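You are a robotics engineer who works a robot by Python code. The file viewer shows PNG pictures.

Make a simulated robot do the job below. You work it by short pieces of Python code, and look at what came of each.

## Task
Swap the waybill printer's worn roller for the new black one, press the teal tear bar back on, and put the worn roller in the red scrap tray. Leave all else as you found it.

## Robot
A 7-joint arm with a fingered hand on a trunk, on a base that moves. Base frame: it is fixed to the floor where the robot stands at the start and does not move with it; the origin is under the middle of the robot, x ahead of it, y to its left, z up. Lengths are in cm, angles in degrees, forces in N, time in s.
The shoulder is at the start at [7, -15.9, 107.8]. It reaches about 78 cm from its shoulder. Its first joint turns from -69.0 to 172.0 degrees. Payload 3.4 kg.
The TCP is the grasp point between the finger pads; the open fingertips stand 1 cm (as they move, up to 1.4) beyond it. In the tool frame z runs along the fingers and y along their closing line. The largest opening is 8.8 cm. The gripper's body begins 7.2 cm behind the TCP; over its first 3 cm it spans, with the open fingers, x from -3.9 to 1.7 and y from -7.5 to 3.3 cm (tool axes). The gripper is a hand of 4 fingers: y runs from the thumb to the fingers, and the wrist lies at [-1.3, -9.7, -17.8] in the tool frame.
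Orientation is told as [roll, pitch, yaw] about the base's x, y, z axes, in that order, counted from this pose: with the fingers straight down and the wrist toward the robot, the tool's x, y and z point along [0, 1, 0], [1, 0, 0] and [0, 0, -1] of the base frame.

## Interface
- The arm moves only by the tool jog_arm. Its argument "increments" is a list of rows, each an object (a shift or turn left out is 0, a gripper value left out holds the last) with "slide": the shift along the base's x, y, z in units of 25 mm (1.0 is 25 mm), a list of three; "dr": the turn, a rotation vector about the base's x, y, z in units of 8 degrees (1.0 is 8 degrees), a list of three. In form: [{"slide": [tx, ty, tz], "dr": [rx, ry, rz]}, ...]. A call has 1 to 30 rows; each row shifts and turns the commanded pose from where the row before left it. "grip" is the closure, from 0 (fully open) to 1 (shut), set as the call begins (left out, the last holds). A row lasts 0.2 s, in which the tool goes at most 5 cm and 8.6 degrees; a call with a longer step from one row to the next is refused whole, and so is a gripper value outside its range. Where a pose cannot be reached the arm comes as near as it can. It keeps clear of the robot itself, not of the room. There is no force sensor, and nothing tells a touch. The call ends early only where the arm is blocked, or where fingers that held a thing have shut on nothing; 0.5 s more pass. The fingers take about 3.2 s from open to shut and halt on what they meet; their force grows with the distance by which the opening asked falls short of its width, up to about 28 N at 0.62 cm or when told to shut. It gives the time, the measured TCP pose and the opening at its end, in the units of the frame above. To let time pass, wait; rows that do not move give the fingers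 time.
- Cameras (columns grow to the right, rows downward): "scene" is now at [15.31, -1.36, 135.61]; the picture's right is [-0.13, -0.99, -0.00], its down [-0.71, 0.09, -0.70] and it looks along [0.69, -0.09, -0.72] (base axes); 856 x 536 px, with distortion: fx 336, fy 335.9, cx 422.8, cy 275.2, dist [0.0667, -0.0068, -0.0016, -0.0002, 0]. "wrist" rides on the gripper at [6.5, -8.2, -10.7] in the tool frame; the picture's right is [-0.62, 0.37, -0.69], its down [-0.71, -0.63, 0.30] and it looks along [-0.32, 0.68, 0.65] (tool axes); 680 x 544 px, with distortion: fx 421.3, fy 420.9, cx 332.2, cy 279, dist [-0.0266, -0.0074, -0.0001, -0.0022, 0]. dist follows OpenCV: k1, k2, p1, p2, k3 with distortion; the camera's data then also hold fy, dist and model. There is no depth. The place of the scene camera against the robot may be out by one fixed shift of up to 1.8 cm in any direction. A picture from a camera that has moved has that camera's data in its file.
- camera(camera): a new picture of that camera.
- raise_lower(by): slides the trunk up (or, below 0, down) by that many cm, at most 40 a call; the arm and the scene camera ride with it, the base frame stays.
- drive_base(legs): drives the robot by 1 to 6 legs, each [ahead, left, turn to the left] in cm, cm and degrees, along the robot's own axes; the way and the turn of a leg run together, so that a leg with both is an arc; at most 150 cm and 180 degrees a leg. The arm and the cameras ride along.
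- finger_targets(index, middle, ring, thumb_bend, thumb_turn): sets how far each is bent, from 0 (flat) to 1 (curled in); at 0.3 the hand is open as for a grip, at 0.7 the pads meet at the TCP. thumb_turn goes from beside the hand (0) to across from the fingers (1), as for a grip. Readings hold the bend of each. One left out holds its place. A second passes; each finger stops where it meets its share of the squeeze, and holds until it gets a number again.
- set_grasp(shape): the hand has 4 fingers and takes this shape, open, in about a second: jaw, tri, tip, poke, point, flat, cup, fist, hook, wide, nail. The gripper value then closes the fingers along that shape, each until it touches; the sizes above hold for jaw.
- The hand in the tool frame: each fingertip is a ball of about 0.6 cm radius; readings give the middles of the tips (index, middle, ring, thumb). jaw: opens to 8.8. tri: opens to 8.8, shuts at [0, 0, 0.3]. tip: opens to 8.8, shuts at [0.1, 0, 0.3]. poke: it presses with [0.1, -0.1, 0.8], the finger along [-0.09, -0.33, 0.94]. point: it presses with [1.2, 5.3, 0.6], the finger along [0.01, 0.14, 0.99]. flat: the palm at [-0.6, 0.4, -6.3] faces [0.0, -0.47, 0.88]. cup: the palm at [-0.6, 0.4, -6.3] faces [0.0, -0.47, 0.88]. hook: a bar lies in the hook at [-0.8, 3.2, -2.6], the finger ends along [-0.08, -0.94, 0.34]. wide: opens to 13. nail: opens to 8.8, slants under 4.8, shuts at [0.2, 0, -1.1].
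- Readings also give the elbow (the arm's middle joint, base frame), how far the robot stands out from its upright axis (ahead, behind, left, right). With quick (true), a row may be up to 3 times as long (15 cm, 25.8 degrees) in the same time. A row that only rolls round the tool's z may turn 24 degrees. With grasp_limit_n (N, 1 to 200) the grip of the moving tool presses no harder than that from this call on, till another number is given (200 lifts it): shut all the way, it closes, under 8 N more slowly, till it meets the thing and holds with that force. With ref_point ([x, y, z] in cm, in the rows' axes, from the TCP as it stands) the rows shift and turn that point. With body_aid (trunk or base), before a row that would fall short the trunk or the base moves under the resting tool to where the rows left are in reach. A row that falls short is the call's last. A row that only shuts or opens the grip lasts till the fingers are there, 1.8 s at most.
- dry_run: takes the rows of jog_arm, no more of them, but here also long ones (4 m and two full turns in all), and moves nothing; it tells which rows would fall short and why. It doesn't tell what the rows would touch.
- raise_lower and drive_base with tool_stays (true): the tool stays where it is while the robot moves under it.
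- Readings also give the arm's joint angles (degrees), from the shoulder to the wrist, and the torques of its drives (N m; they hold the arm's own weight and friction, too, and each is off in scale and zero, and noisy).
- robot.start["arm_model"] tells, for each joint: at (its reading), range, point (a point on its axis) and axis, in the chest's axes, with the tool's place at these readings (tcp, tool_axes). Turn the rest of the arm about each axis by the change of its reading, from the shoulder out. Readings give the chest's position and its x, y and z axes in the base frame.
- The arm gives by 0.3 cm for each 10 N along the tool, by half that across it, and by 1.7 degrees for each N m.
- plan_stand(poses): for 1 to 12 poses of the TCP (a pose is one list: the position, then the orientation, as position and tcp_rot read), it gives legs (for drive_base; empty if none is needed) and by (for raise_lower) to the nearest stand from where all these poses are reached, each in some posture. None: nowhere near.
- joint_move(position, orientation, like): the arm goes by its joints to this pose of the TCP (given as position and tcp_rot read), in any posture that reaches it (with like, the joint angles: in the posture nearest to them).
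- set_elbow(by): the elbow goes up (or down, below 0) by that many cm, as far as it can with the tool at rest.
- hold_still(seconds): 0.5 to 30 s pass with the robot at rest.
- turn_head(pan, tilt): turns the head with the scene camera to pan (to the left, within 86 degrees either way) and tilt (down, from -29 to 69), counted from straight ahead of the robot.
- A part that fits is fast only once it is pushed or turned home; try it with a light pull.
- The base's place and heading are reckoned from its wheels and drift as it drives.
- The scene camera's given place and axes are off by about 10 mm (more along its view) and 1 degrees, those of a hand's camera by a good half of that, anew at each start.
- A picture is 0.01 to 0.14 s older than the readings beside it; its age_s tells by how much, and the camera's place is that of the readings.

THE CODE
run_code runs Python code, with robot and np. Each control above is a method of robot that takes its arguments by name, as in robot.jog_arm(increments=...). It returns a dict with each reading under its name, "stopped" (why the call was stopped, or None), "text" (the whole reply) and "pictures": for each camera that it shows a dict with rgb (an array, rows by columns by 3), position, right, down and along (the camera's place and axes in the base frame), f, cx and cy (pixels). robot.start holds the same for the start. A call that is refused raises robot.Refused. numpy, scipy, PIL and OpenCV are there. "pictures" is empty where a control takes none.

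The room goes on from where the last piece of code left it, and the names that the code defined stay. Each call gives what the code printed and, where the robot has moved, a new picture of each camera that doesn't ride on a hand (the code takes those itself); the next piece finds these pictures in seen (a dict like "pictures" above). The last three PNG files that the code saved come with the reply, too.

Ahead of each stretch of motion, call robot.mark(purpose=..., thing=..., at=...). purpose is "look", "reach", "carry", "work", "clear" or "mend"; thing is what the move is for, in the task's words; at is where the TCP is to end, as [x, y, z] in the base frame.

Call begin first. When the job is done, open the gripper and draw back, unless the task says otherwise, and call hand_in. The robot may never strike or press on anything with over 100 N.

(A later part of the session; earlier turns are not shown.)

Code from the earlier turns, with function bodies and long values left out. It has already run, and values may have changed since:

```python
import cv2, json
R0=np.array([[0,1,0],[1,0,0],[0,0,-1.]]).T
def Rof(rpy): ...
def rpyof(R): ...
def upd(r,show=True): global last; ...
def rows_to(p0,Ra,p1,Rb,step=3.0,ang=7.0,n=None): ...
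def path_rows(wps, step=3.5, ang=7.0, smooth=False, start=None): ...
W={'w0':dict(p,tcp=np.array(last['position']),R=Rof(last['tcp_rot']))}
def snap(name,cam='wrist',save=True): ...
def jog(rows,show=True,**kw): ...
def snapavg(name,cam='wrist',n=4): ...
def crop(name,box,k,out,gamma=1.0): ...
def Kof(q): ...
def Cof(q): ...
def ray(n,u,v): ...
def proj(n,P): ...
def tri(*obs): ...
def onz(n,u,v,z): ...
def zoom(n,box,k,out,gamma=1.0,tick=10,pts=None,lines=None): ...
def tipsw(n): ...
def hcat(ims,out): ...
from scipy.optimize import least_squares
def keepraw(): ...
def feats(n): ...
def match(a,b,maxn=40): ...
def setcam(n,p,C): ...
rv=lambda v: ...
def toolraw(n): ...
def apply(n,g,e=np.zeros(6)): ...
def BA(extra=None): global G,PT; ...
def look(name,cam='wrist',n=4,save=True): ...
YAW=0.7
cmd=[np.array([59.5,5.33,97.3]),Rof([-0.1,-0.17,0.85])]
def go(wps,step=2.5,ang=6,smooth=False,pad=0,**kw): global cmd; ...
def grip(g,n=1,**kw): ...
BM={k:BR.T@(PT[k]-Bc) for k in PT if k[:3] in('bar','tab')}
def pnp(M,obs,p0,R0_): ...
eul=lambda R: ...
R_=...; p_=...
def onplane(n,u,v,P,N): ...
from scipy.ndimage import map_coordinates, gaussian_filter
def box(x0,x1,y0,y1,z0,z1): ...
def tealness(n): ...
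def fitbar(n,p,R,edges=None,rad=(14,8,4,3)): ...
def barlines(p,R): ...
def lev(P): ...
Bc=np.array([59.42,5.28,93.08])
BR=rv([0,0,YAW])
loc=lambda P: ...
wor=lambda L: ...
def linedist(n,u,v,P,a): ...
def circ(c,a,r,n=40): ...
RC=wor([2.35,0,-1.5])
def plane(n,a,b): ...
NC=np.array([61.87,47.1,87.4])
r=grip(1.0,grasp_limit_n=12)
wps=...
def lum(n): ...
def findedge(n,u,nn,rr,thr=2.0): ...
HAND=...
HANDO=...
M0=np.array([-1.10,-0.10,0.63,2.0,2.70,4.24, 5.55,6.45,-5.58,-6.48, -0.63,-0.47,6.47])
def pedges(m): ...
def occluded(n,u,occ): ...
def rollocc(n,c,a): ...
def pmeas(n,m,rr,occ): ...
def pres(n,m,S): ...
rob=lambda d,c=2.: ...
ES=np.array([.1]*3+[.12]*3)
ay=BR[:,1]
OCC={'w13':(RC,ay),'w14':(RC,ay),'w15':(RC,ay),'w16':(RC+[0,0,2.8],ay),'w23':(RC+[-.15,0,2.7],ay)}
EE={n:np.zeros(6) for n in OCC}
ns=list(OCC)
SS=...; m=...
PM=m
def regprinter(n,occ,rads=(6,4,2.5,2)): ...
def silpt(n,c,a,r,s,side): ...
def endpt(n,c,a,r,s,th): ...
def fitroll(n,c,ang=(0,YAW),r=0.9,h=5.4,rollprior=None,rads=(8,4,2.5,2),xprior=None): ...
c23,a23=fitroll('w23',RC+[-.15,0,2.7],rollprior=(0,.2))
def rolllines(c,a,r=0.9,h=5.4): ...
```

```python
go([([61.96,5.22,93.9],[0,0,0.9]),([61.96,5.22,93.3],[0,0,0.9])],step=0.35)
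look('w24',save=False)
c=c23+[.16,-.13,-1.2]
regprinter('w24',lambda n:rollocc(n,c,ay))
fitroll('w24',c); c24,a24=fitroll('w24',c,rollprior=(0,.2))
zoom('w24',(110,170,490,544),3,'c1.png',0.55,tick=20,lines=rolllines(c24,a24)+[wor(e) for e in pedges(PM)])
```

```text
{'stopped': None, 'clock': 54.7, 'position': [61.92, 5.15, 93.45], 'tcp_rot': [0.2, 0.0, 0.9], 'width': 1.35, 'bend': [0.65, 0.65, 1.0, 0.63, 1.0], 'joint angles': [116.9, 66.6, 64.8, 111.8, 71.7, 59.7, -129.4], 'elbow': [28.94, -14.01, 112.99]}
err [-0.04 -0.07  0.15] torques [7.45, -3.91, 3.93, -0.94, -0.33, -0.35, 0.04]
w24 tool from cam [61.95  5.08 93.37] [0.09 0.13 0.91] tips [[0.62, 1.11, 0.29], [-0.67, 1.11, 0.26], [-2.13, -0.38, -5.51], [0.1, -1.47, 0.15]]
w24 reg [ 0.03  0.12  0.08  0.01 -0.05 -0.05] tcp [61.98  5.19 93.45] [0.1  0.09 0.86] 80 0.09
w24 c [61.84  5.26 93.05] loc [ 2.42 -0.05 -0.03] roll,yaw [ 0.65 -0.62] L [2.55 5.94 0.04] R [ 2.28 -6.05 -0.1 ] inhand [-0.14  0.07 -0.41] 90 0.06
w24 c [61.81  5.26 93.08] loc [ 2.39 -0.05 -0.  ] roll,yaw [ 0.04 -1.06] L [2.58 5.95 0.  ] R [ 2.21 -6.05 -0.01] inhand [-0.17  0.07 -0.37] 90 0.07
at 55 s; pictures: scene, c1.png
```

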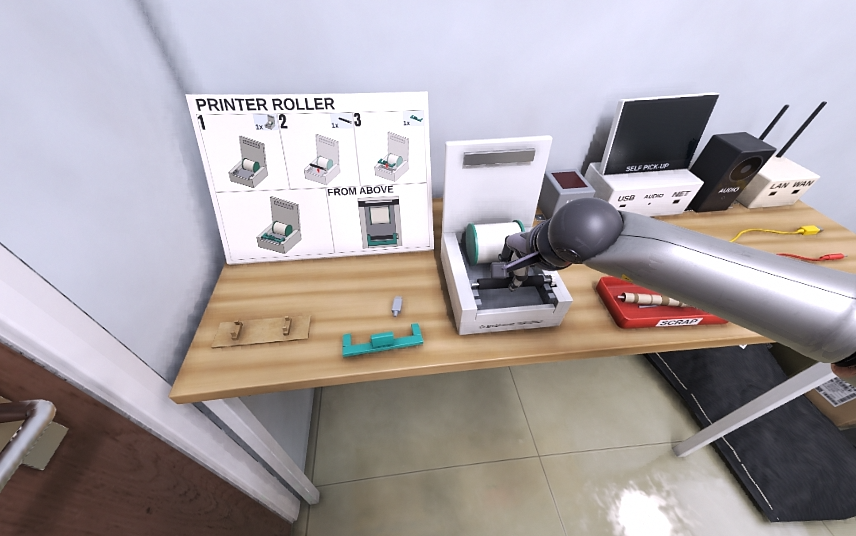

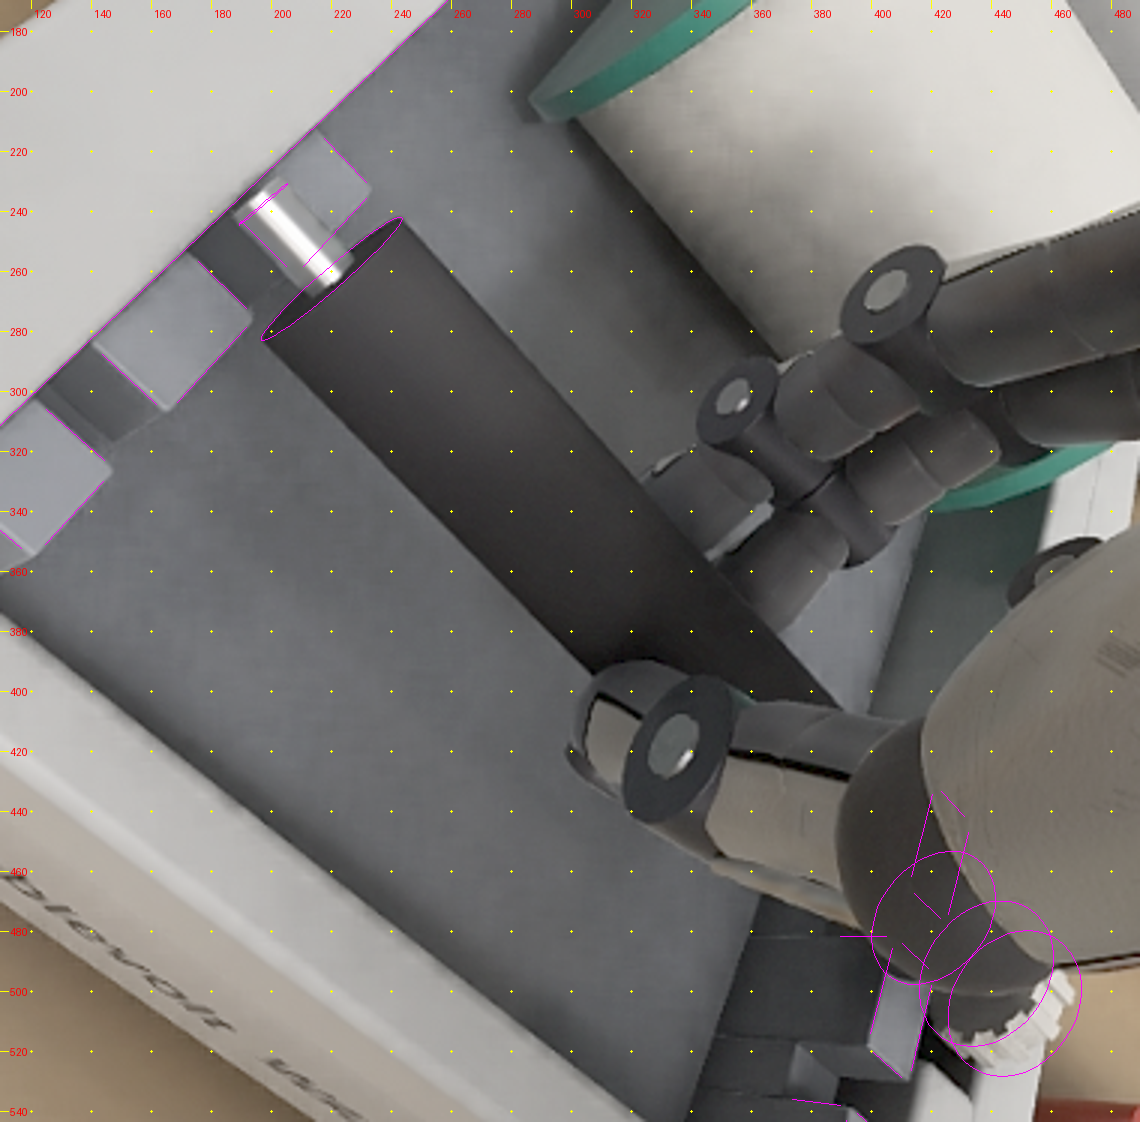

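```python
go([([61.94,5.16,93.15],[0,0,2.6])],step=0.35)
look('w25',save=False)
c=c24+[-.02,-.06,-.15]
regprinter('w25',lambda n:rollocc(n,c,ay))
fitroll('w25',c); c25,a25=fitroll('w25',c,rollprior=(0,.2))
zoom('w25',(110,170,490,544),3,'c1.png',0.55,tick=20,lines=rolllines(c25,a25)+[wor(e) for e in pedges(PM)])
```

```text
{'stopped': None, 'clock': 55.3, 'position': [61.85, 4.99, 93.06], 'tcp_rot': [0.3, 0.0, 2.4], 'width': 1.29, 'bend': [0.65, 0.65, 1.0, 0.63, 1.0], 'joint angles': [116.7, 67.1, 64.6, 111.7, 72.4, 58.7, -131.4], 'elbow': [28.82, -13.87, 112.85]}
err [-0.09 -0.17 -0.09] torques [7.07, -3.61, 3.93, -1.38, -0.24, -0.53, 0.01]
w25 tool from cam [61.9   5.18 93.32] [0.21 0.05 2.4 ] tips [[0.62, 1.11, 0.29], [-0.67, 1.11, 0.26], [-2.13, -0.38, -5.51], [0.1, -1.47, 0.15]]
w25 reg [-0.   -0.04 -0.02  0.03  0.01 -0.19] tcp [61.9   5.14 93.3 ] [0.23 0.06 2.21] 81 0.08
w25 c [61.76  5.18 92.88] loc [ 2.34 -0.12 -0.2 ] roll,yaw [0.85 1.35] L [ 2.27  5.88 -0.11] R [ 2.41 -6.12 -0.28] inhand [-0.14  0.05 -0.42] 89 0.05
w25 c [61.73  5.19 92.92] loc [ 2.31 -0.12 -0.16] roll,yaw [0.06 0.75] L [ 2.31  5.88 -0.15] R [ 2.32 -6.12 -0.16] inhand [-0.17  0.05 -0.38] 89 0.06
at 55 s; pictures: scene, c1.png
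```

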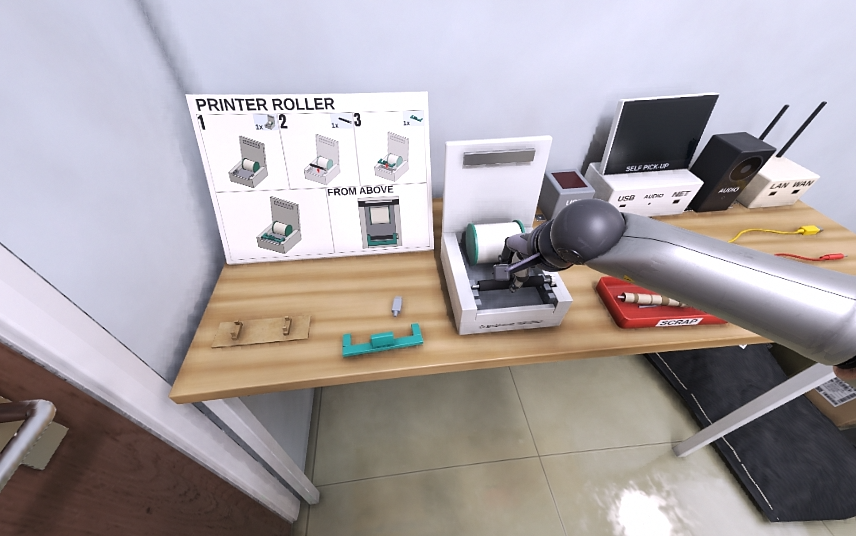

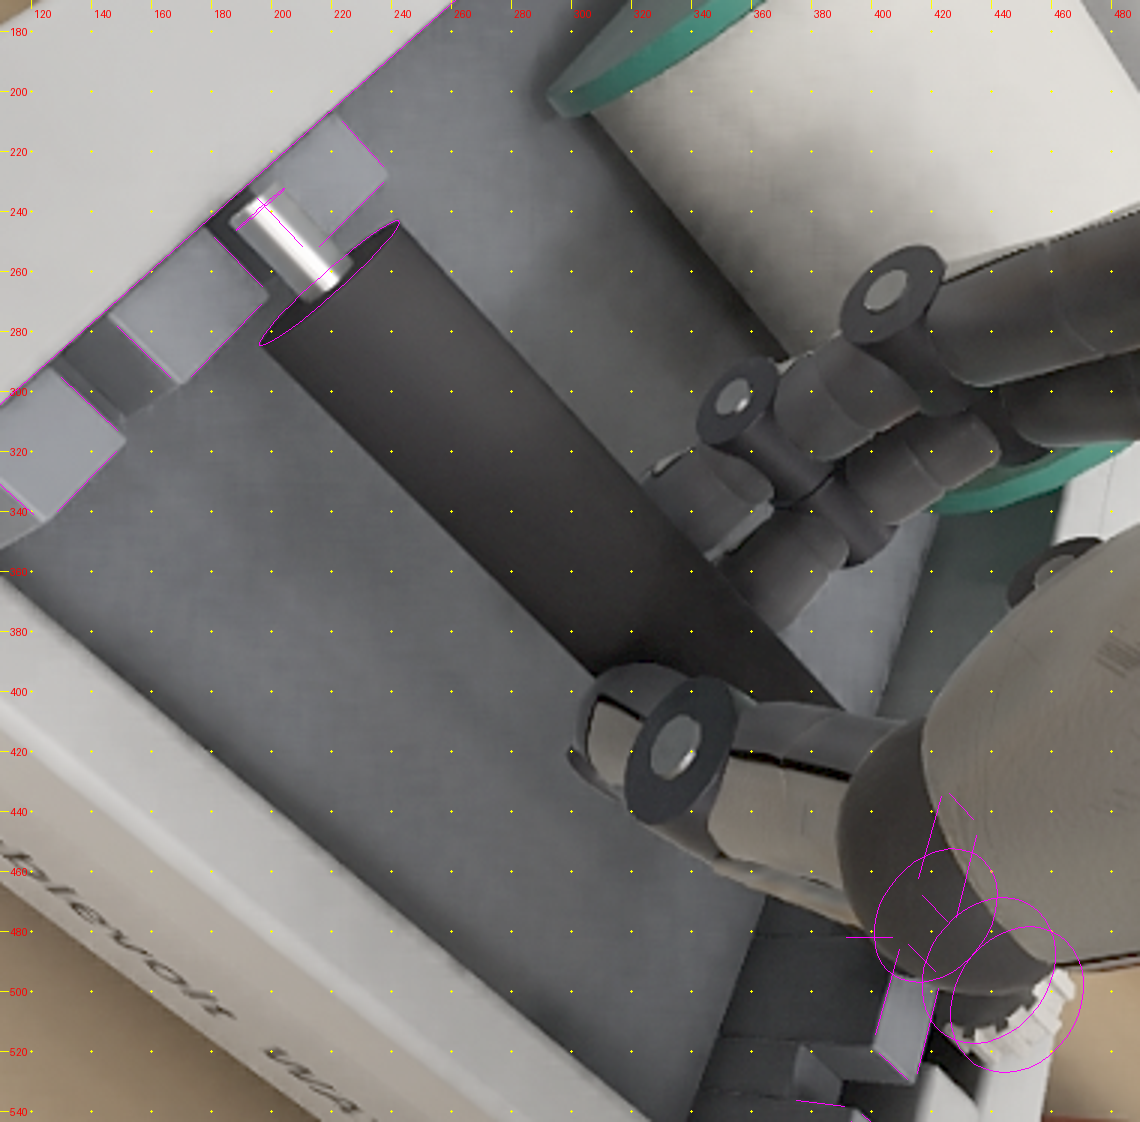

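```python
go([([61.97,5.16,92.35],[0,0,2.5])],step=0.2)
look('w26',save=False); look('s12','scene',save=False)
c=c25+[.03,0,-.8]
regprinter('w26',lambda n:rollocc(n,c,ay))
fitroll('w26',c); c26,a26=fitroll('w26',c,rollprior=(0,.2))
zoom('w26',(110,170,490,544),3,'c1.png',0.55,tick=20,lines=rolllines(c26,a26)+[wor(e) for e in pedges(PM)])
```

```text
{'stopped': None, 'clock': 56.8, 'position': [61.91, 5.02, 92.44], 'tcp_rot': [0.3, 0.0, 2.4], 'width': 1.28, 'bend': [0.65, 0.65, 1.0, 0.63, 1.0], 'joint angles': [116.0, 67.1, 64.1, 111.8, 71.4, 57.7, -130.8], 'elbow': [28.9, -14.16, 112.4]}
err [-0.06 -0.14  0.09] torques [6.68, -3.64, 3.55, -0.95, -0.34, -0.37, -0.01]
w26 tool from cam [61.86  5.11 92.47] [0.19 0.   2.29] tips [[0.62, 1.11, 0.29], [-0.67, 1.11, 0.26], [-2.13, -0.38, -5.51], [0.01, -1.37, 0.18]]
w26 reg [ 0.06  0.04  0.07 -0.04  0.    0.05] tcp [61.92  5.14 92.54] [0.15 0.01 2.33] 69 0.1
w26 c [61.79  5.19 92.13] loc [ 2.36 -0.12 -0.95] roll,yaw [3.75 1.27] L [ 2.3   5.86 -0.56] R [ 2.42 -6.11 -1.35] inhand [-0.13  0.05 -0.41] 86 0.06
w26 c [61.64  5.19 92.3 ] loc [ 2.22 -0.12 -0.78] roll,yaw [ 0.28 -1.52] L [ 2.45  5.88 -0.75] R [ 1.99 -6.11 -0.81] inhand [-0.27  0.06 -0.23] 87 0.25
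at 57 s; pictures: scene, c1.png
```

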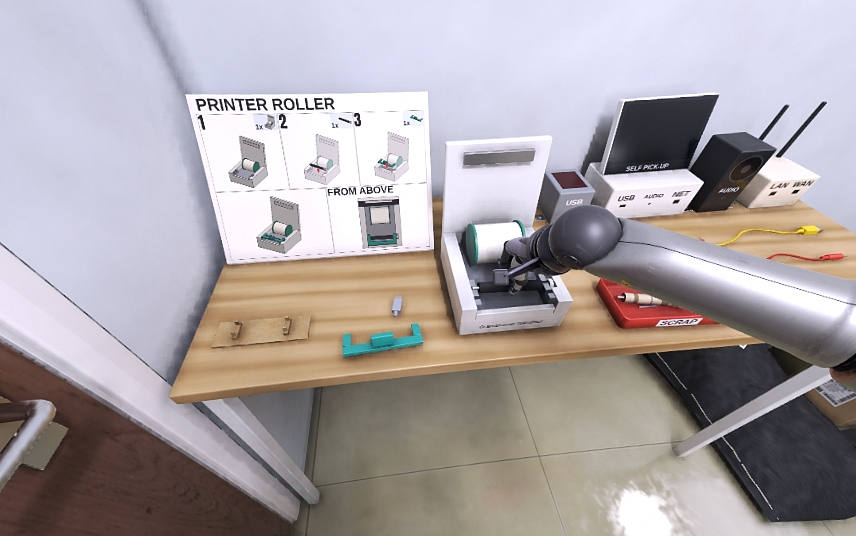

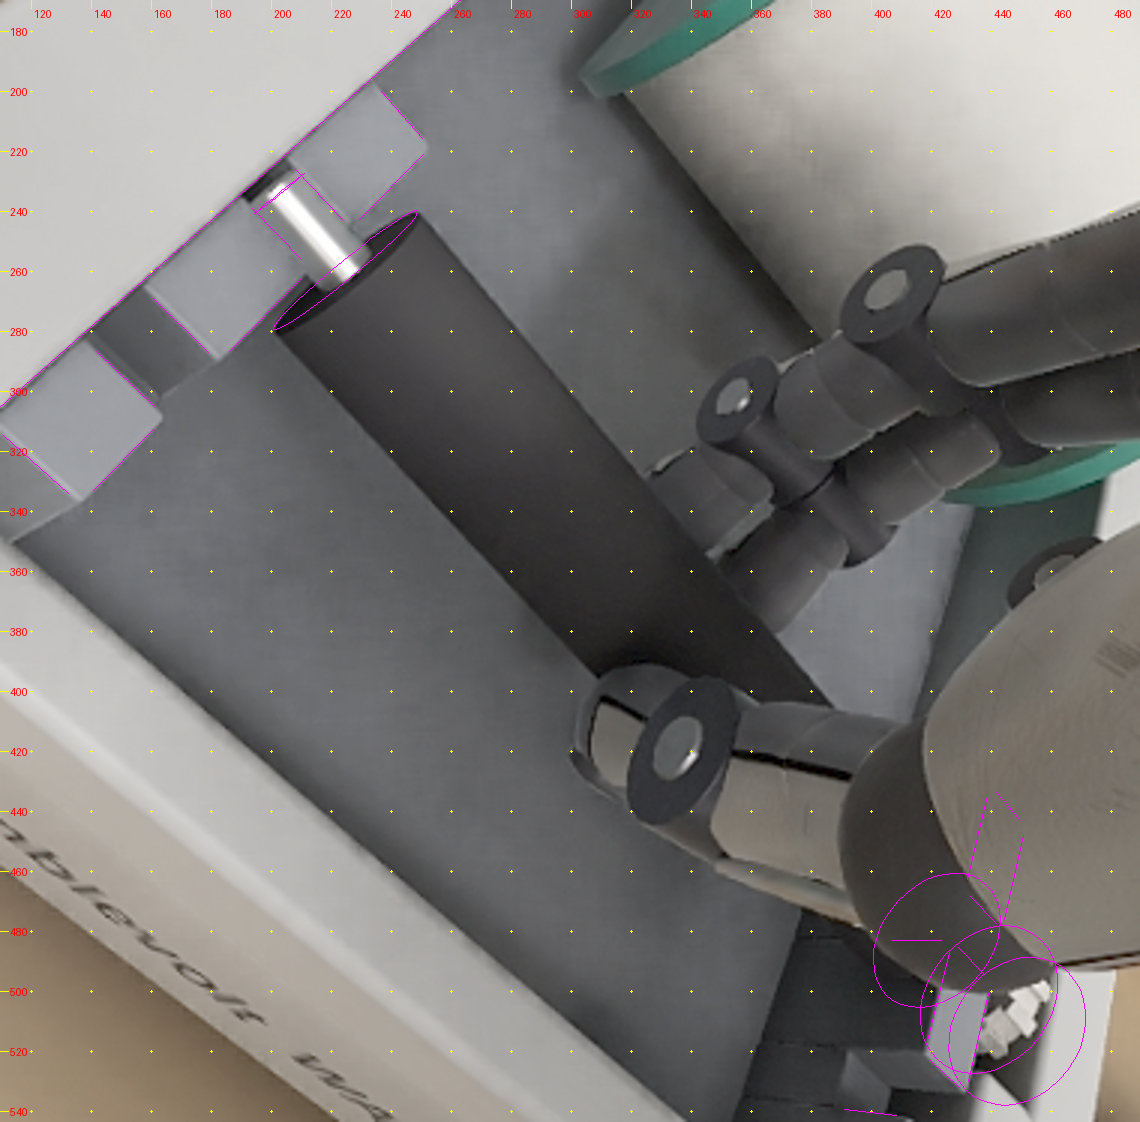

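```python
go([([61.99,5.16,92.3],[-0.6,0,1.6]),([61.99,5.16,91.9],[-1.5,0,1.5])],step=0.15)
look('w27',save=False); look('s13','scene',save=False)
c=wor([2.36,-.12,-1.4])
regprinter('w27',lambda n:rollocc(n,c,ay))
c27,a27=fitroll('w27',c)
zoom('w27',(110,170,490,544),3,'c1.png',0.55,tick=20,lines=rolllines(c27,a27)+[wor(e) for e in pedges(PM)])
```

```text
{'stopped': None, 'clock': 58.0, 'position': [61.88, 5.09, 91.93], 'tcp_rot': [-1.3, 0.0, 1.5], 'width': 1.27, 'bend': [0.65, 0.65, 1.0, 0.63, 1.0], 'joint angles': [115.8, 66.3, 63.4, 112.2, 69.3, 58.6, -128.8], 'elbow': [29.23, -13.73, 112.52]}
err [-0.11 -0.07  0.03] torques [6.94, -4.63, 3.51, -1.46, -0.16, -0.11, -0.02]
w27 tool from cam [62.02  5.12 91.98] [-1.33  0.09  1.6 ] tips [[0.64, 1.19, 0.24], [-0.7, 1.17, 0.38], [-2.13, -0.38, -5.51], [0.01, -1.37, 0.18]]
w27 reg [-0.09 -0.    0.08  0.   -0.03  0.01] tcp [61.93  5.12 92.06] [-1.33  0.06  1.6 ] 60 0.07
w27 c [61.81  5.16 91.64] loc [ 2.39 -0.15 -1.44] roll,yaw [1.49 0.81] L [ 2.37  5.84 -1.28] R [ 2.4  -6.15 -1.59] inhand [-0.12  0.05 -0.42] 87 0.07
at 58 s; pictures: scene, c1.png
```

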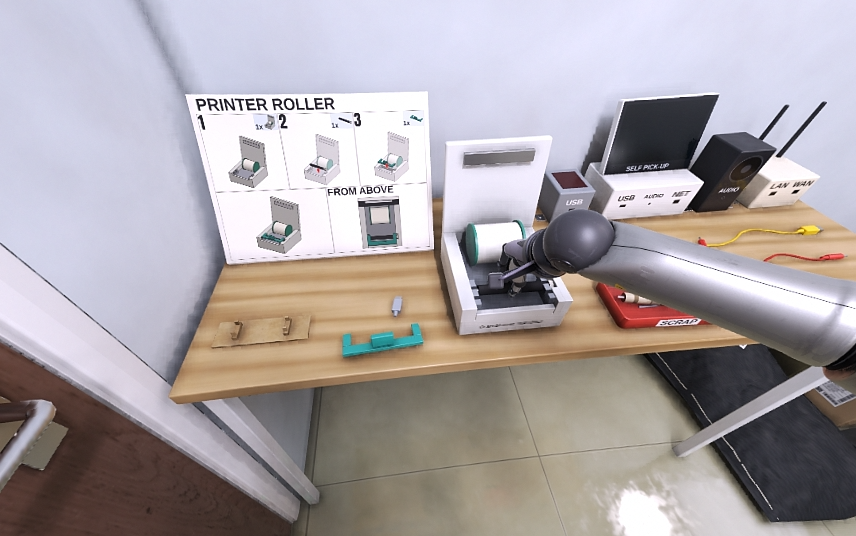

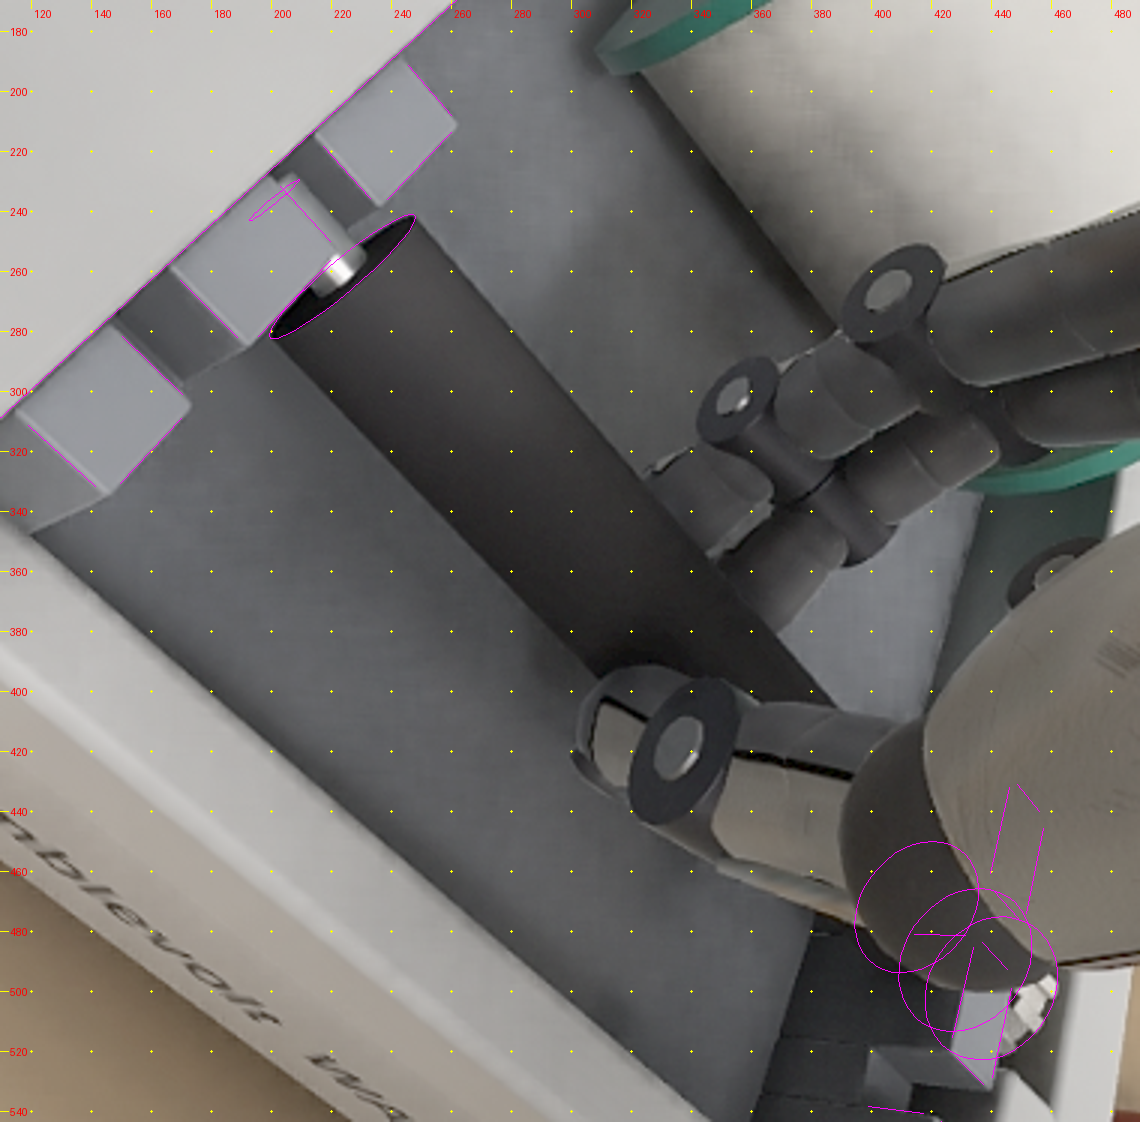

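```python
robot.mark(purpose='work',thing='new black roller',at=[61.97,5.18,91.5])
go([([61.97,5.18,91.5],[-1.5,0,1.5])],step=0.15)
look('w28',save=False); look('s14','scene',save=False)
c=wor([2.36,-.12,-1.5])
regprinter('w28',lambda n:rollocc(n,c,ay))
c28,a28=fitroll('w28',c)
zoom('w28',(110,170,490,544),3,'c1.png',0.55,tick=20,lines=rolllines(c28,a28)+[wor(e) for e in pedges(PM)])
```

```text
{'stopped': None, 'clock': 58.8, 'position': [61.86, 5.14, 91.78], 'tcp_rot': [-1.3, -0.1, 1.6], 'width': 1.27, 'bend': [0.65, 0.65, 1.0, 0.63, 1.0], 'joint angles': [115.6, 66.3, 63.3, 112.3, 68.9, 58.4, -128.6], 'elbow': [29.08, -14.09, 112.71]}
err [-0.11 -0.04  0.28] torques [5.62, -4.64, 2.82, -0.55, -0.04, -0.1, 0.02]
w28 tool from cam [61.98  5.1  91.89] [-1.39  0.04  1.59] tips [[0.64, 1.19, 0.24], [-0.7, 1.17, 0.38], [-2.13, -0.38, -5.51], [0.01, -1.37, 0.18]]
w28 reg [-0.05  0.03  0.01 -0.01 -0.    0.01] tcp [61.93  5.13 91.89] [-1.4   0.04  1.6 ] 59 0.09
w28 c [61.8   5.14 91.51] loc [ 2.38 -0.17 -1.57] roll,yaw [-0.1   0.54] L [ 2.39  5.83 -1.58] R [ 2.36 -6.17 -1.56] inhand [-0.13  0.02 -0.38] 88 0.04
at 59 s; pictures: scene, c1.png
```

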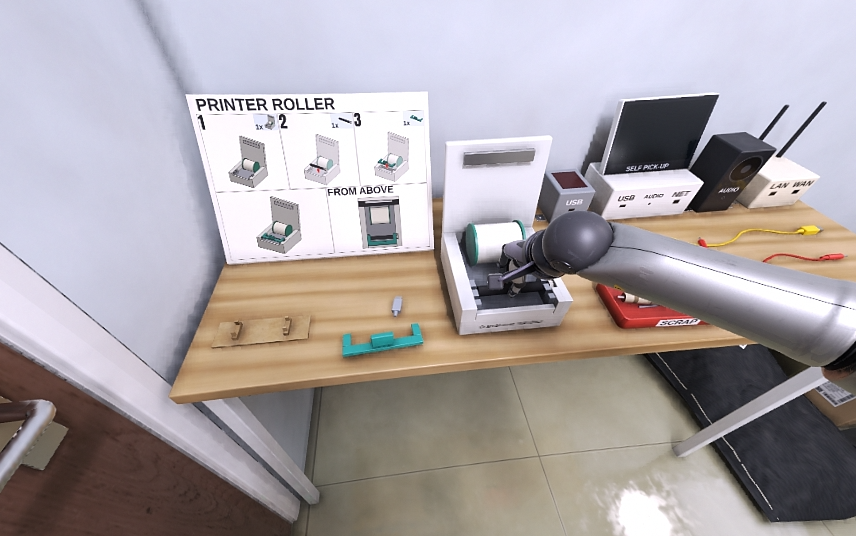

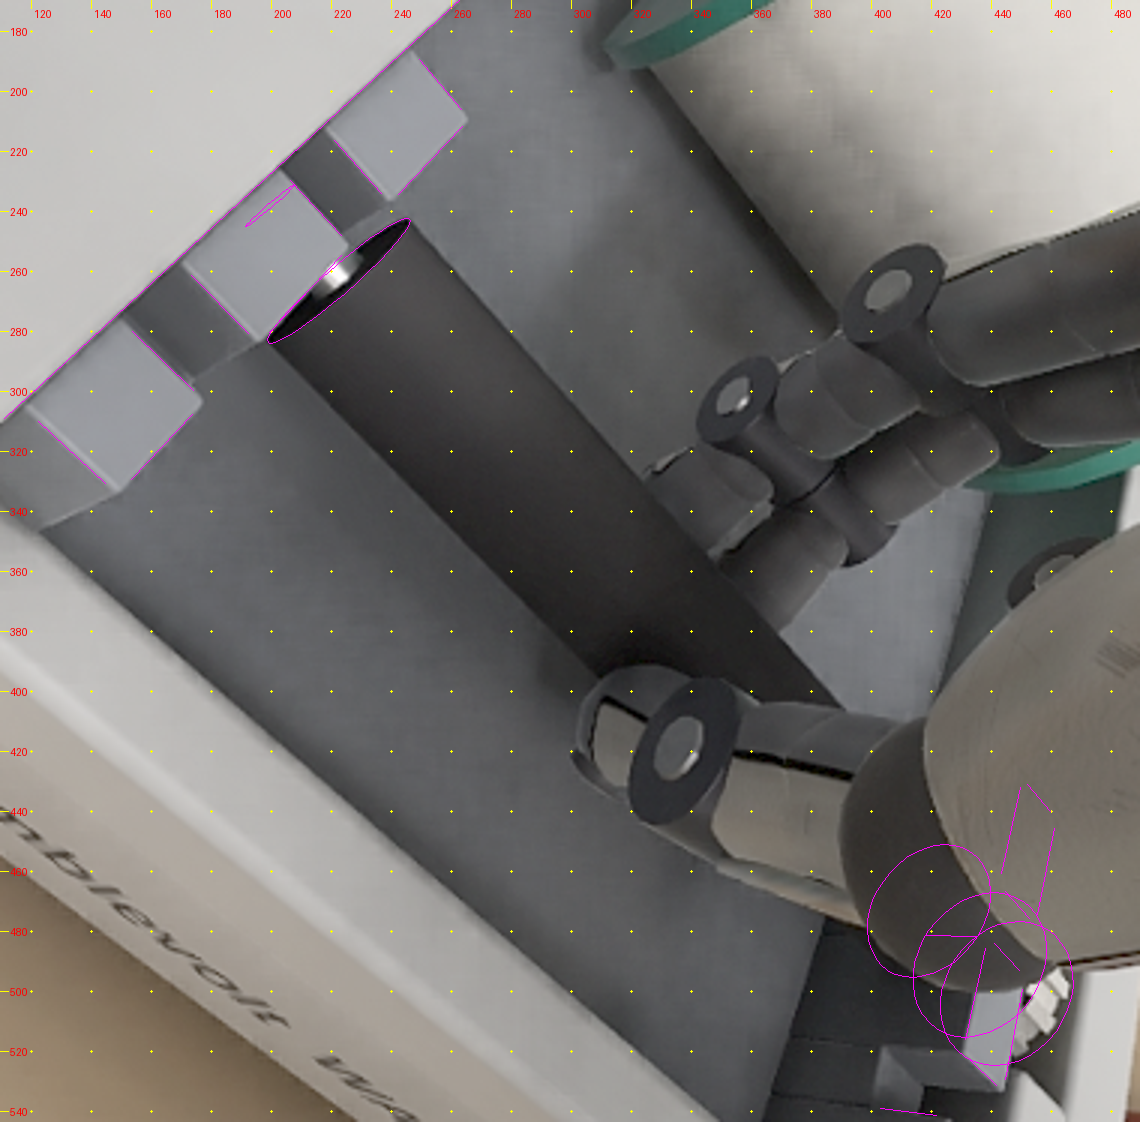

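```python
os_=[('s6','barLB',342.3,333.3),('s6','barLBi',350,332.3),('s6','barLF',342,353.3),('s6','barRF',423,340.3),('s6','barRB',417.8,322.2),('s6','barRBi',410.5,323.3),('s6','barRi',413,334.5),('s6','barLi',350.3,344.7)]
pb,Rb=pnp(BM,os_,[56,27.1,86.9],rv([0,0,5])@rv([0,13,0])); print(pb,eul(Rb))
pb=np.array([56.0,27.08,86.9]); Rb=rv([0,0,4.8])@rv([0,12.5,0]); OFF=np.array([.05,.03,-.15])
tg=pb+Rb@[0,0,1.3]+OFF; pre=pb+Rb@[0,0,4.3]+OFF; Rg=Rb@R0
wps=[([61.95,5.2,94.5],Rof([-1,0,1.5])),([60.5,10,97],Rof([0,3,2])),([58,22,96],Rof([0,10,4])),(pre,Rg)]
d=robot.dry_run(increments=path_rows(wps+[(tg,Rg)],2.5,6,True,start=cmd))['text']; print(d,tg)
assert 'every row' in d
robot.mark(purpose='clear',thing='new black roller',at=[61.95,5.2,94.5])
grip(0.65)
look('w29',save=False)
regprinter('w29',lambda n:rollocc(n,c,ay)); c29,a29=fitroll('w29',c)
robot.mark(purpose='reach',thing='teal tear bar',at=[float(v) for v in tg.round(2)])
go(wps,step=2.5,smooth=True)
look('w30',save=False)
pp,RR=fitbar('w30',pb,Rb)
hcat([zoom('w29',(110,170,490,544),2,'c1.png',0.55,tick=50,lines=rolllines(c29,a29)),zoom('w30',(60,170,440,544),2,'c1.png',0.55,tick=50,lines=barlines(pp,RR))],'c1.png')
```

```text
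res [ 0.1  0.2 -0.1  0.1  0.1  0.  -0.3  0.2 -0.4 -0.   0.2 -0.1  0.6 -0.1
 -0.2 -0.3]
[55.88593323 26.86352889 87.19784693] [ 0.73 14.52  5.1 ]
every row is in reach
fingertips at the last pose, as now bent (base frame): [[57.3, 27.8, 87.5], [57.4, 26.4, 87.5], [57.2, 25.0, 93.5], [54.8, 26.9, 88.2]] [56.33038469 27.13354456 88.01918481]
{'stopped': None, 'clock': 60.2, 'position': [61.82, 4.99, 91.69], 'tcp_rot': [-1.3, 0.0, 1.7], 'width': 2.97, 'bend': [0.56, 0.55, 0.96, 0.56, 1.0], 'joint angles': [115.5, 66.3, 63.2, 112.3, 68.8, 58.3, -128.5], 'elbow': [29.08, -14.09, 112.71]}
[[0.72, 2.11, 0.3], [-0.68, 2.23, 0.37], [-2.1, -0.62, -4.67], [-0.01, -2.22, 0.3]] [7.25, -3.79, 3.87, -1.2, -0.31, -0.3, -0.01]
w29 tool from cam [61.92  5.09 91.61] [-1.25  0.14  1.75] tips [[0.72, 2.11, 0.3], [-0.68, 2.23, 0.37], [-2.1, -0.62, -4.67], [-0.01, -2.22, 0.3]]
w29 reg [-0.03  0.05  0.06  0.01 -0.03 -0.09] tcp [61.88  5.14 91.68] [-1.24  0.12  1.66] 58 0.08
w29 c [61.82  5.16 91.48] loc [ 2.4  -0.15 -1.6 ] roll,yaw [0.3  0.73] L [ 2.39  5.85 -1.57] R [ 2.4  -6.15 -1.63] inhand [-0.06  0.02 -0.2 ] 108 0.06
{'stopped': None, 'clock': 63.2, 'position': [56.95, 27.01, 90.97], 'tcp_rot': [-0.1, 12.4, 5.0], 'width': 2.98, 'bend': [0.56, 0.55, 0.95, 0.56, 1.0], 'joint angles': [113.5, 29.8, 68.8, 107.8, 82.4, 67.9, -104.8], 'elbow': [40.4, -1.06, 116.85]}
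err [-0.03 -0.18  0.02] torques [8.73, -0.46, 3.43, -2.21, -0.39, -0.2, 0.07]
w30 tool from cam [56.99 27.27 91.27] [-0.18 12.28  4.97] tips [[0.72, 2.11, 0.3], [-0.68, 2.23, 0.37], [-2.07, -0.65, -4.68], [-0.01, -2.22, 0.3]]
w30 bar [56.04 27.11 86.88] [ 0.44 13.85  4.84] n 118 med 0.2 | in hand [-0.   -0.06 -4.5 ] [ 0.65  1.57 -0.12]
at 63 s; pictures: scene, c1.png
```

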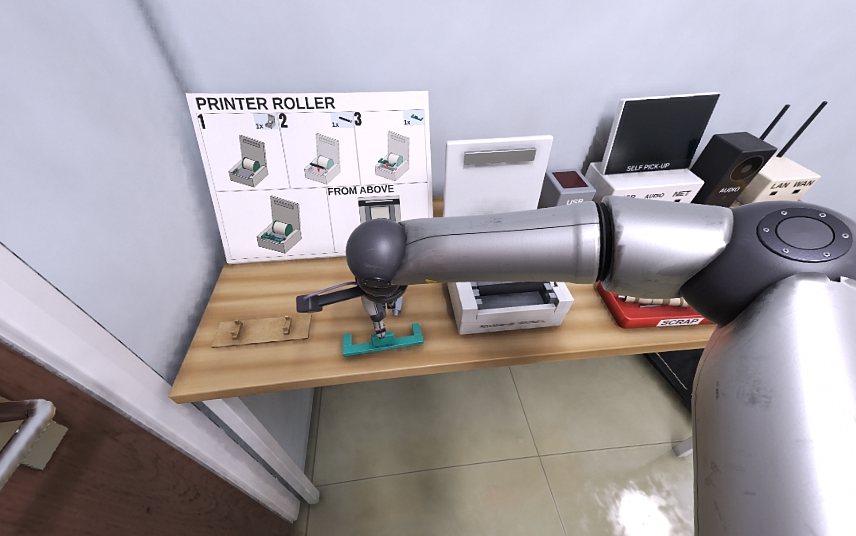

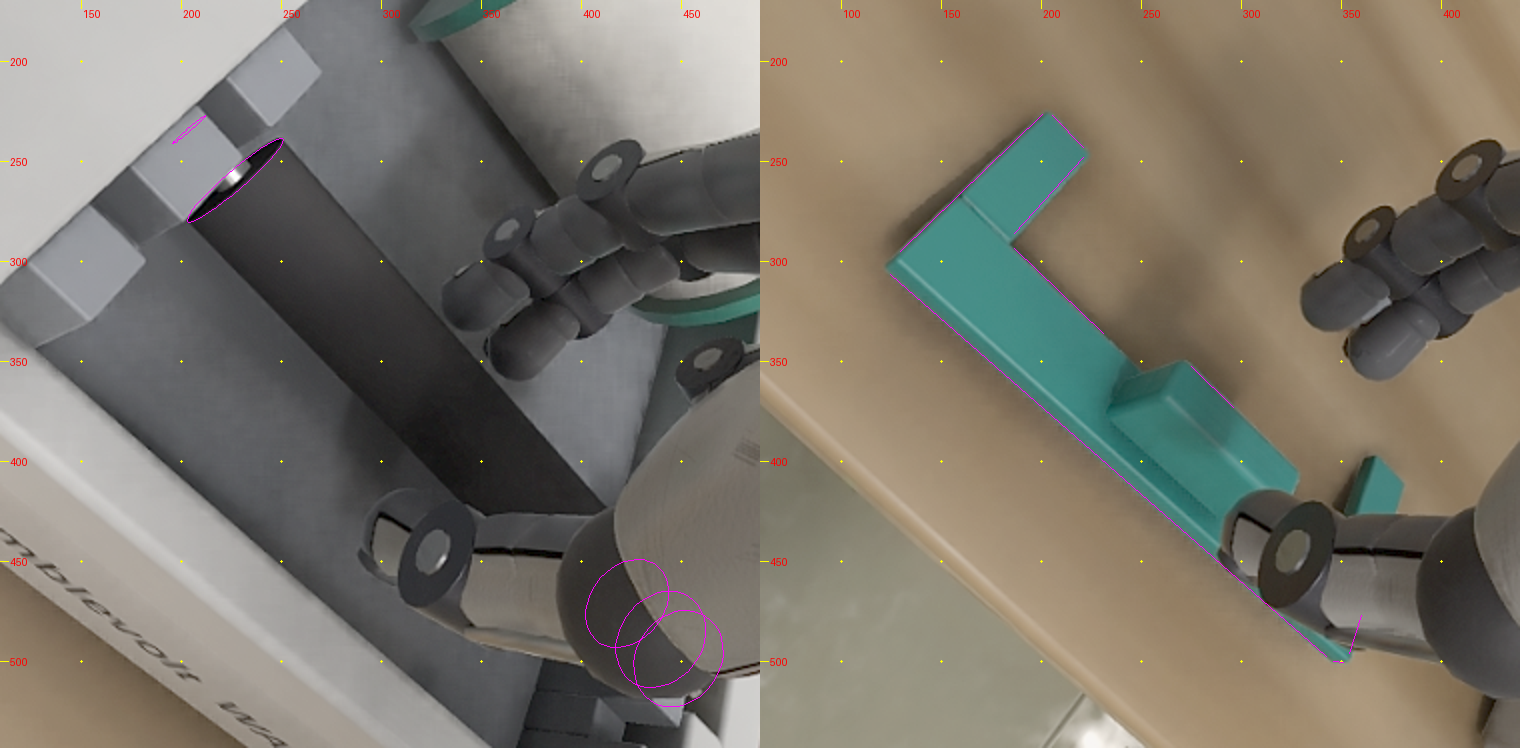

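```python
tg=cmd[0]+Rb@[0.0,-0.05,-3.22]
go([(tg,[0.3,13.8,4.8])],step=1.0,grip=0.73,grasp_limit_n=9)
look('w31',save=False); pp,RR=fitbar('w31',pp,RR)
r=grip(1.0,grasp_limit_n=9)
look('w32',save=False); pp,RR=fitbar('w32',pp,RR)
zoom('w32',(110,160,490,544),3,'c1.png',0.55,tick=50,lines=barlines(pp,RR))
```

```text
{'stopped': None, 'clock': 64.6, 'position': [56.18, 26.93, 87.85], 'tcp_rot': [0.3, 13.7, 4.6], 'width': 2.51, 'bend': [0.59, 0.59, 0.95, 0.58, 1.0], 'joint angles': [109.2, 30.3, 67.7, 109.1, 78.4, 66.5, -102.1], 'elbow': [40.74, -0.92, 115.48]}
err [-0.11 -0.15  0.05] torques [8.71, 0.72, 3.26, -1.39, -0.38, -0.2, -0.02]
w31 tool from cam [56.27 26.98 87.99] [ 0.32 13.87  4.61] tips [[0.69, 1.63, 0.26], [-0.73, 1.8, 0.33], [-2.07, -0.65, -4.68], [0.04, -1.95, 0.19]]
w31 bar [56.1  26.97 86.83] [-0.05 13.81  4.57] n 94 med 0.2 | in hand [ 0.11 -0.   -1.17] [-0.36 -0.06 -0.04]
{'stopped': None, 'clock': 66.4, 'position': [56.29, 26.91, 87.83], 'tcp_rot': [0.3, 13.6, 4.5], 'width': 0.59, 'bend': [0.69, 0.69, 0.99, 0.65, 1.0], 'joint angles': [109.2, 30.3, 67.7, 108.9, 78.5, 66.4, -102.3], 'elbow': [40.74, -0.92, 115.48]}
[[0.8, 0.58, 0.42], [-0.8, 0.72, 0.26], [-2.05, -0.6, -5.15], [-0.01, -1.19, 0.25]] [9.38, -0.57, 3.57, -1.76, -0.27, -0.1, 0.01]
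w32 tool from cam [56.31 27.04 87.96] [ 0.31 13.75  4.81] tips [[0.8, 0.58, 0.42], [-0.8, 0.72, 0.26], [-2.05, -0.6, -5.15], [-0.01, -1.19, 0.25]]
w32 bar [55.72 26.99 86.79] [-0.02 11.39  6.38] n 120 med 0.22 | in hand [-0.29 -0.01 -1.28] [-0.7  -2.35  1.55]
at 66 s; pictures: scene, c1.png
```

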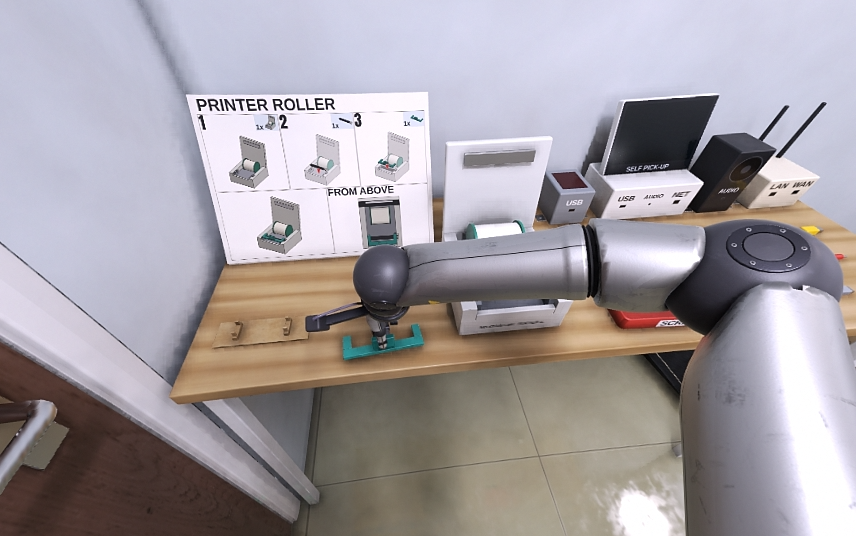

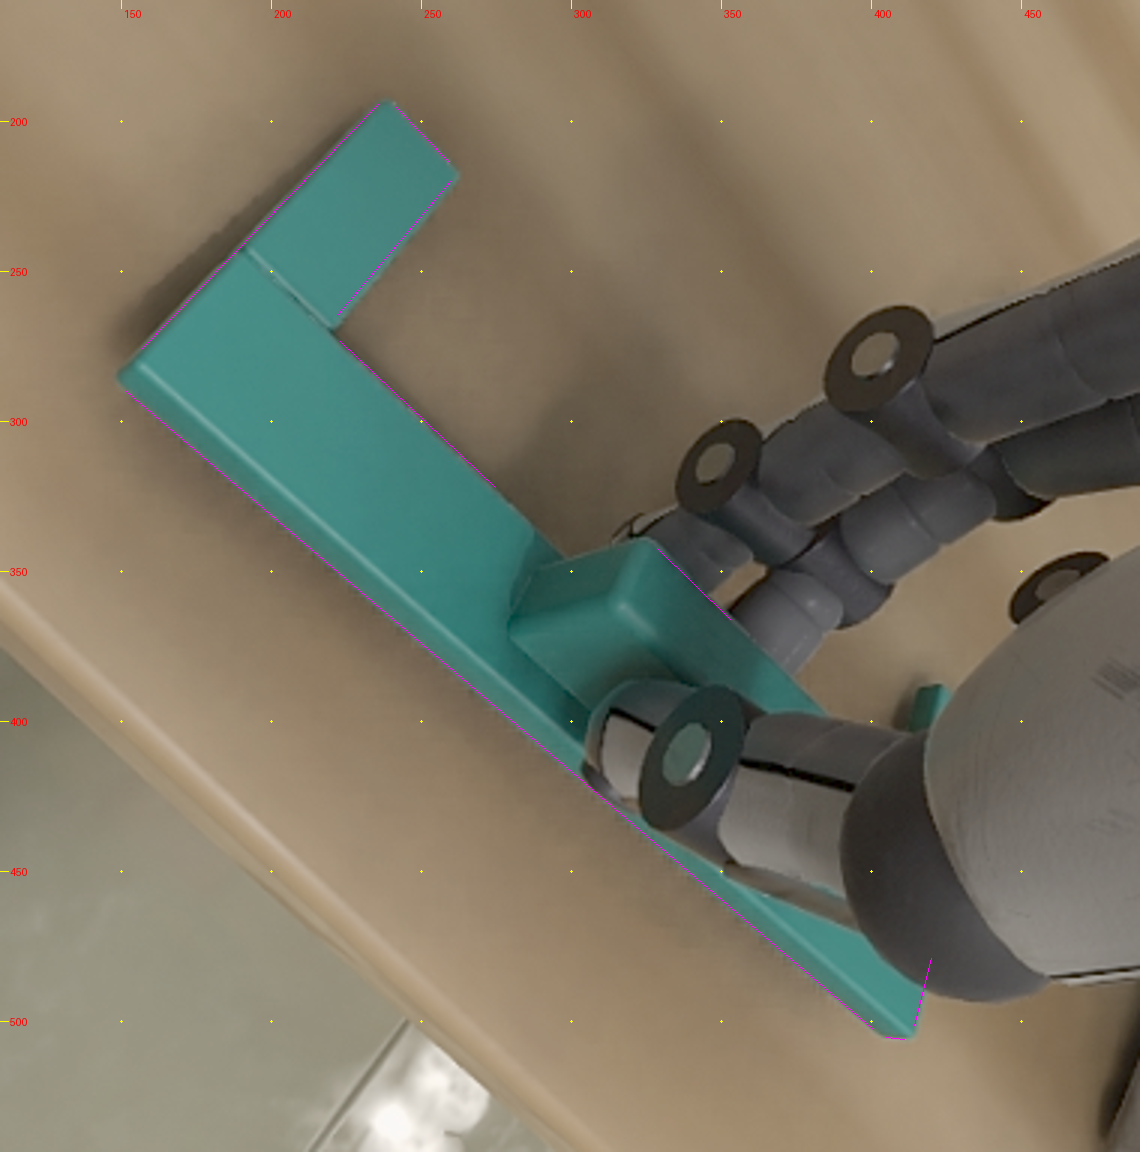

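```python
pedges0=pedges
X0_=np.array([-1.45,-2.03, 8.88,-0.47, -2.08,-7.25, -6.55])
def pedges(m):
    E=list(pedges0(m[:13]))
    if len(m)>13:
        a=m[13:]
        E+=[((a[0],5.0,a[1]),(a[0],0,a[1])),((a[0],0,a[1]),(a[0],-4.8,a[1])),((-1.8,a[2],a[3]),(4,a[2],a[3])),((4,a[2],a[3]),(10,a[2],a[3])),((a[4],8.2,a[5]),(a[4],-5,a[5]))]
    return np.array(E)
m=np.r_[PM[:13],X0_]; Mp=m.copy()
OCC.update({'w24':(c24,ay),'w25':(c25,ay),'w27':(c27,ay),'w29':(c29,ay)})
def barocc(n,p,R): return [cv2.convexHull(proj(n,p+b@R.T).astype(np.float32)) for b in (box(-.9,.9,-6.4,6.4,-.55,0),box(.9,3.8,5.2,6.4,-.55,0),box(.9,3.8,-6.4,-5.2,-.55,0),box(-.5,.5,-1.8,1.8,0,2),box(0,.6,5.5,6.4,-1.4,0),box(0,.6,-6.4,-5.5,-1.4,0))]
def occf(n):
    if n in OCC: return rollocc(n,*OCC[n])
    if n=='w8': return barocc(n,p_,R_)+rollocc(n,RC,ay)[:1]
    return barocc(n,Bc,BR)+rollocc(n,RC,ay)[:1]
ns=list(OCC)+['w4','w5','w6','w7','w8']
for n in ns:
    if n not in EE: EE[n]=np.r_[W[n]['tcpc']-toolraw(n)[0],0,0,0]
EE['w6'][:3]=[.1,0,.05]; EE['w7'][:3]=[-.05,.05,0.05]
for rr in (6,4,2.5,2):
    for n in ns: apply(n,G,EE[n])
    SS={n:pmeas(n,m,rr,occf(n)) for n in ns}
    def f(x):
        r=[(x[:20]-Mp)/np.r_[[.01]*13,[.15]*7]]
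        for i,n in enumerate(ns):
            e=x[20+6*i:][:6]; apply(n,G,e); r+= [rob(pres(n,x[:20],SS[n])/0.7),e/ES]
        return np.concatenate(r)
    s=least_squares(f,np.concatenate([m]+[EE[n] for n in ns])); f(s.x); m=s.x[:20]
    for i,n in enumerate(ns): EE[n]=s.x[20+6*i:][:6]
print(m.round(2)); PM=m
for n in ns: print(n,EE[n].round(2),W[n]['tcpc'].round(2),rpyof(W[n]['Rc']).round(2),len(SS[n]),np.median(abs(pres(n,m,SS[n]))).round(2))
for n in ['w4','w5','w6','w7']:
    a,b=fitbar(n,Bc,BR,rad=(6,4,3)); print('   loc',loc(a).round(2),'pegs',[loc(a+b@[.28,y,-1.3]).round(2) for y in(6,-6)])
zoom('w7',(0,100,470,544),3,'c1.png',0.55,tick=50,lines=[wor(np.linspace(e[0],e[1],8)) for e in pedges(m)]+barlines(a,b))
```

```text
[-1.1  -0.08  0.63  2.02  2.7   4.23  5.54  6.45 -5.59 -6.5  -0.61 -0.47
  6.48 -1.14 -2.08  8.89 -0.5  -2.11 -7.18 -6.55]
w13 [-0.03 -0.02 -0.05 -0.06  0.01  0.02] [58.08  5.37 99.09] [0.2  0.04 0.5 ] 154 0.07
w14 [-0.    0.08 -0.07 -0.01  0.05 -0.02] [61.66  5.31 91.88] [0.18 0.03 0.46] 146 0.07
w15 [-0.07 -0.03  0.07  0.02 -0.   -0.03] [61.73  5.3  91.84] [0.19 0.03 0.42] 153 0.08
w16 [ 0.05  0.04 -0.08 -0.01  0.01 -0.06] [61.71  5.28 94.53] [0.23 0.02 0.42] 176 0.06
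w23 [-0.   -0.04  0.08 -0.02 -0.06 -0.01] [61.77  5.3  94.64] [ 0.1 -0.   0.4] 183 0.08
w24 [ 0.03  0.12  0.08  0.02 -0.11 -0.03] [61.98  5.19 93.45] [0.11 0.02 0.87] 163 0.06
w25 [-0.   -0.04 -0.02  0.01 -0.02 -0.2 ] [61.9   5.14 93.3 ] [0.21 0.02 2.2 ] 169 0.07
w27 [-0.09 -0.    0.07  0.04 -0.09  0.05] [61.93  5.12 92.05] [-1.3  -0.    1.65] 146 0.06
w29 [-0.03  0.05  0.06 -0.01 -0.05 -0.04] [61.89  5.14 91.67] [-1.25  0.09  1.71] 146 0.07
w4 [ 0.12  0.05  0.03 -0.06 -0.05 -0.02] [ 54.95   3.55 102.13] [-0.13  0.23 -0.15] 119 0.09
w5 [ 0.11 -0.08 -0.   -0.07  0.   -0.04] [59.6   5.35 97.35] [-0.18 -0.14  0.88] 119 0.08
w6 [ 0.09 -0.02  0.07  0.01  0.02 -0.  ] [59.34  5.27 94.38] [-0.02 -0.15  0.81] 100 0.08
w7 [-0.06 -0.03  0.05 -0.04  0.02  0.02] [59.42  5.07 94.3 ] [-0.12 -0.18  0.56] 118 0.07
w8 [ 0.08 -0.01 -0.05 -0.   -0.03 -0.  ] [59.35  5.27 97.33] [-0.05 -0.    0.62] 166 0.06
w4 bar [59.27  5.31 93.29] [ 0.2  -0.31  0.46] n 122 med 0.32 | in hand [ 4.35  1.8  -8.82] [ 0.33 -0.54  0.61]
   loc [-0.15  0.03  0.21] pegs [array([ 0.16,  6.04, -1.07]), array([ 0.11, -5.96, -1.11])]
w5 bar [59.37  5.29 93.17] [ 0.29 -0.43  0.75] n 100 med 0.26 | in hand [-0.24 -0.04 -4.18] [ 0.48 -0.28 -0.13]
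   loc [-0.05  0.01  0.09] pegs [array([ 0.23,  6.02, -1.17]), array([ 0.24, -5.98, -1.23])]
w6 bar [59.38  5.29 93.13] [-0.53 -0.92  0.36] n 88 med 0.28 | in hand [ 0.04  0.02 -1.25] [-0.51 -0.76 -0.45]
   loc [-0.04  0.01  0.05] pegs [array([ 0.3,  6. , -1.3]), array([ 0.22, -6.  , -1.19])]
w7 bar [59.38  5.29 93.12] [-0.12 -0.76  0.67] n 121 med 0.4 | in hand [-0.04  0.22 -1.19] [-0.01 -0.58  0.11]
   loc [-0.04  0.01  0.04] pegs [array([ 0.26,  6.  , -1.27]), array([ 0.26, -6.  , -1.25])]
at 66 s; pictures: c1.png
```

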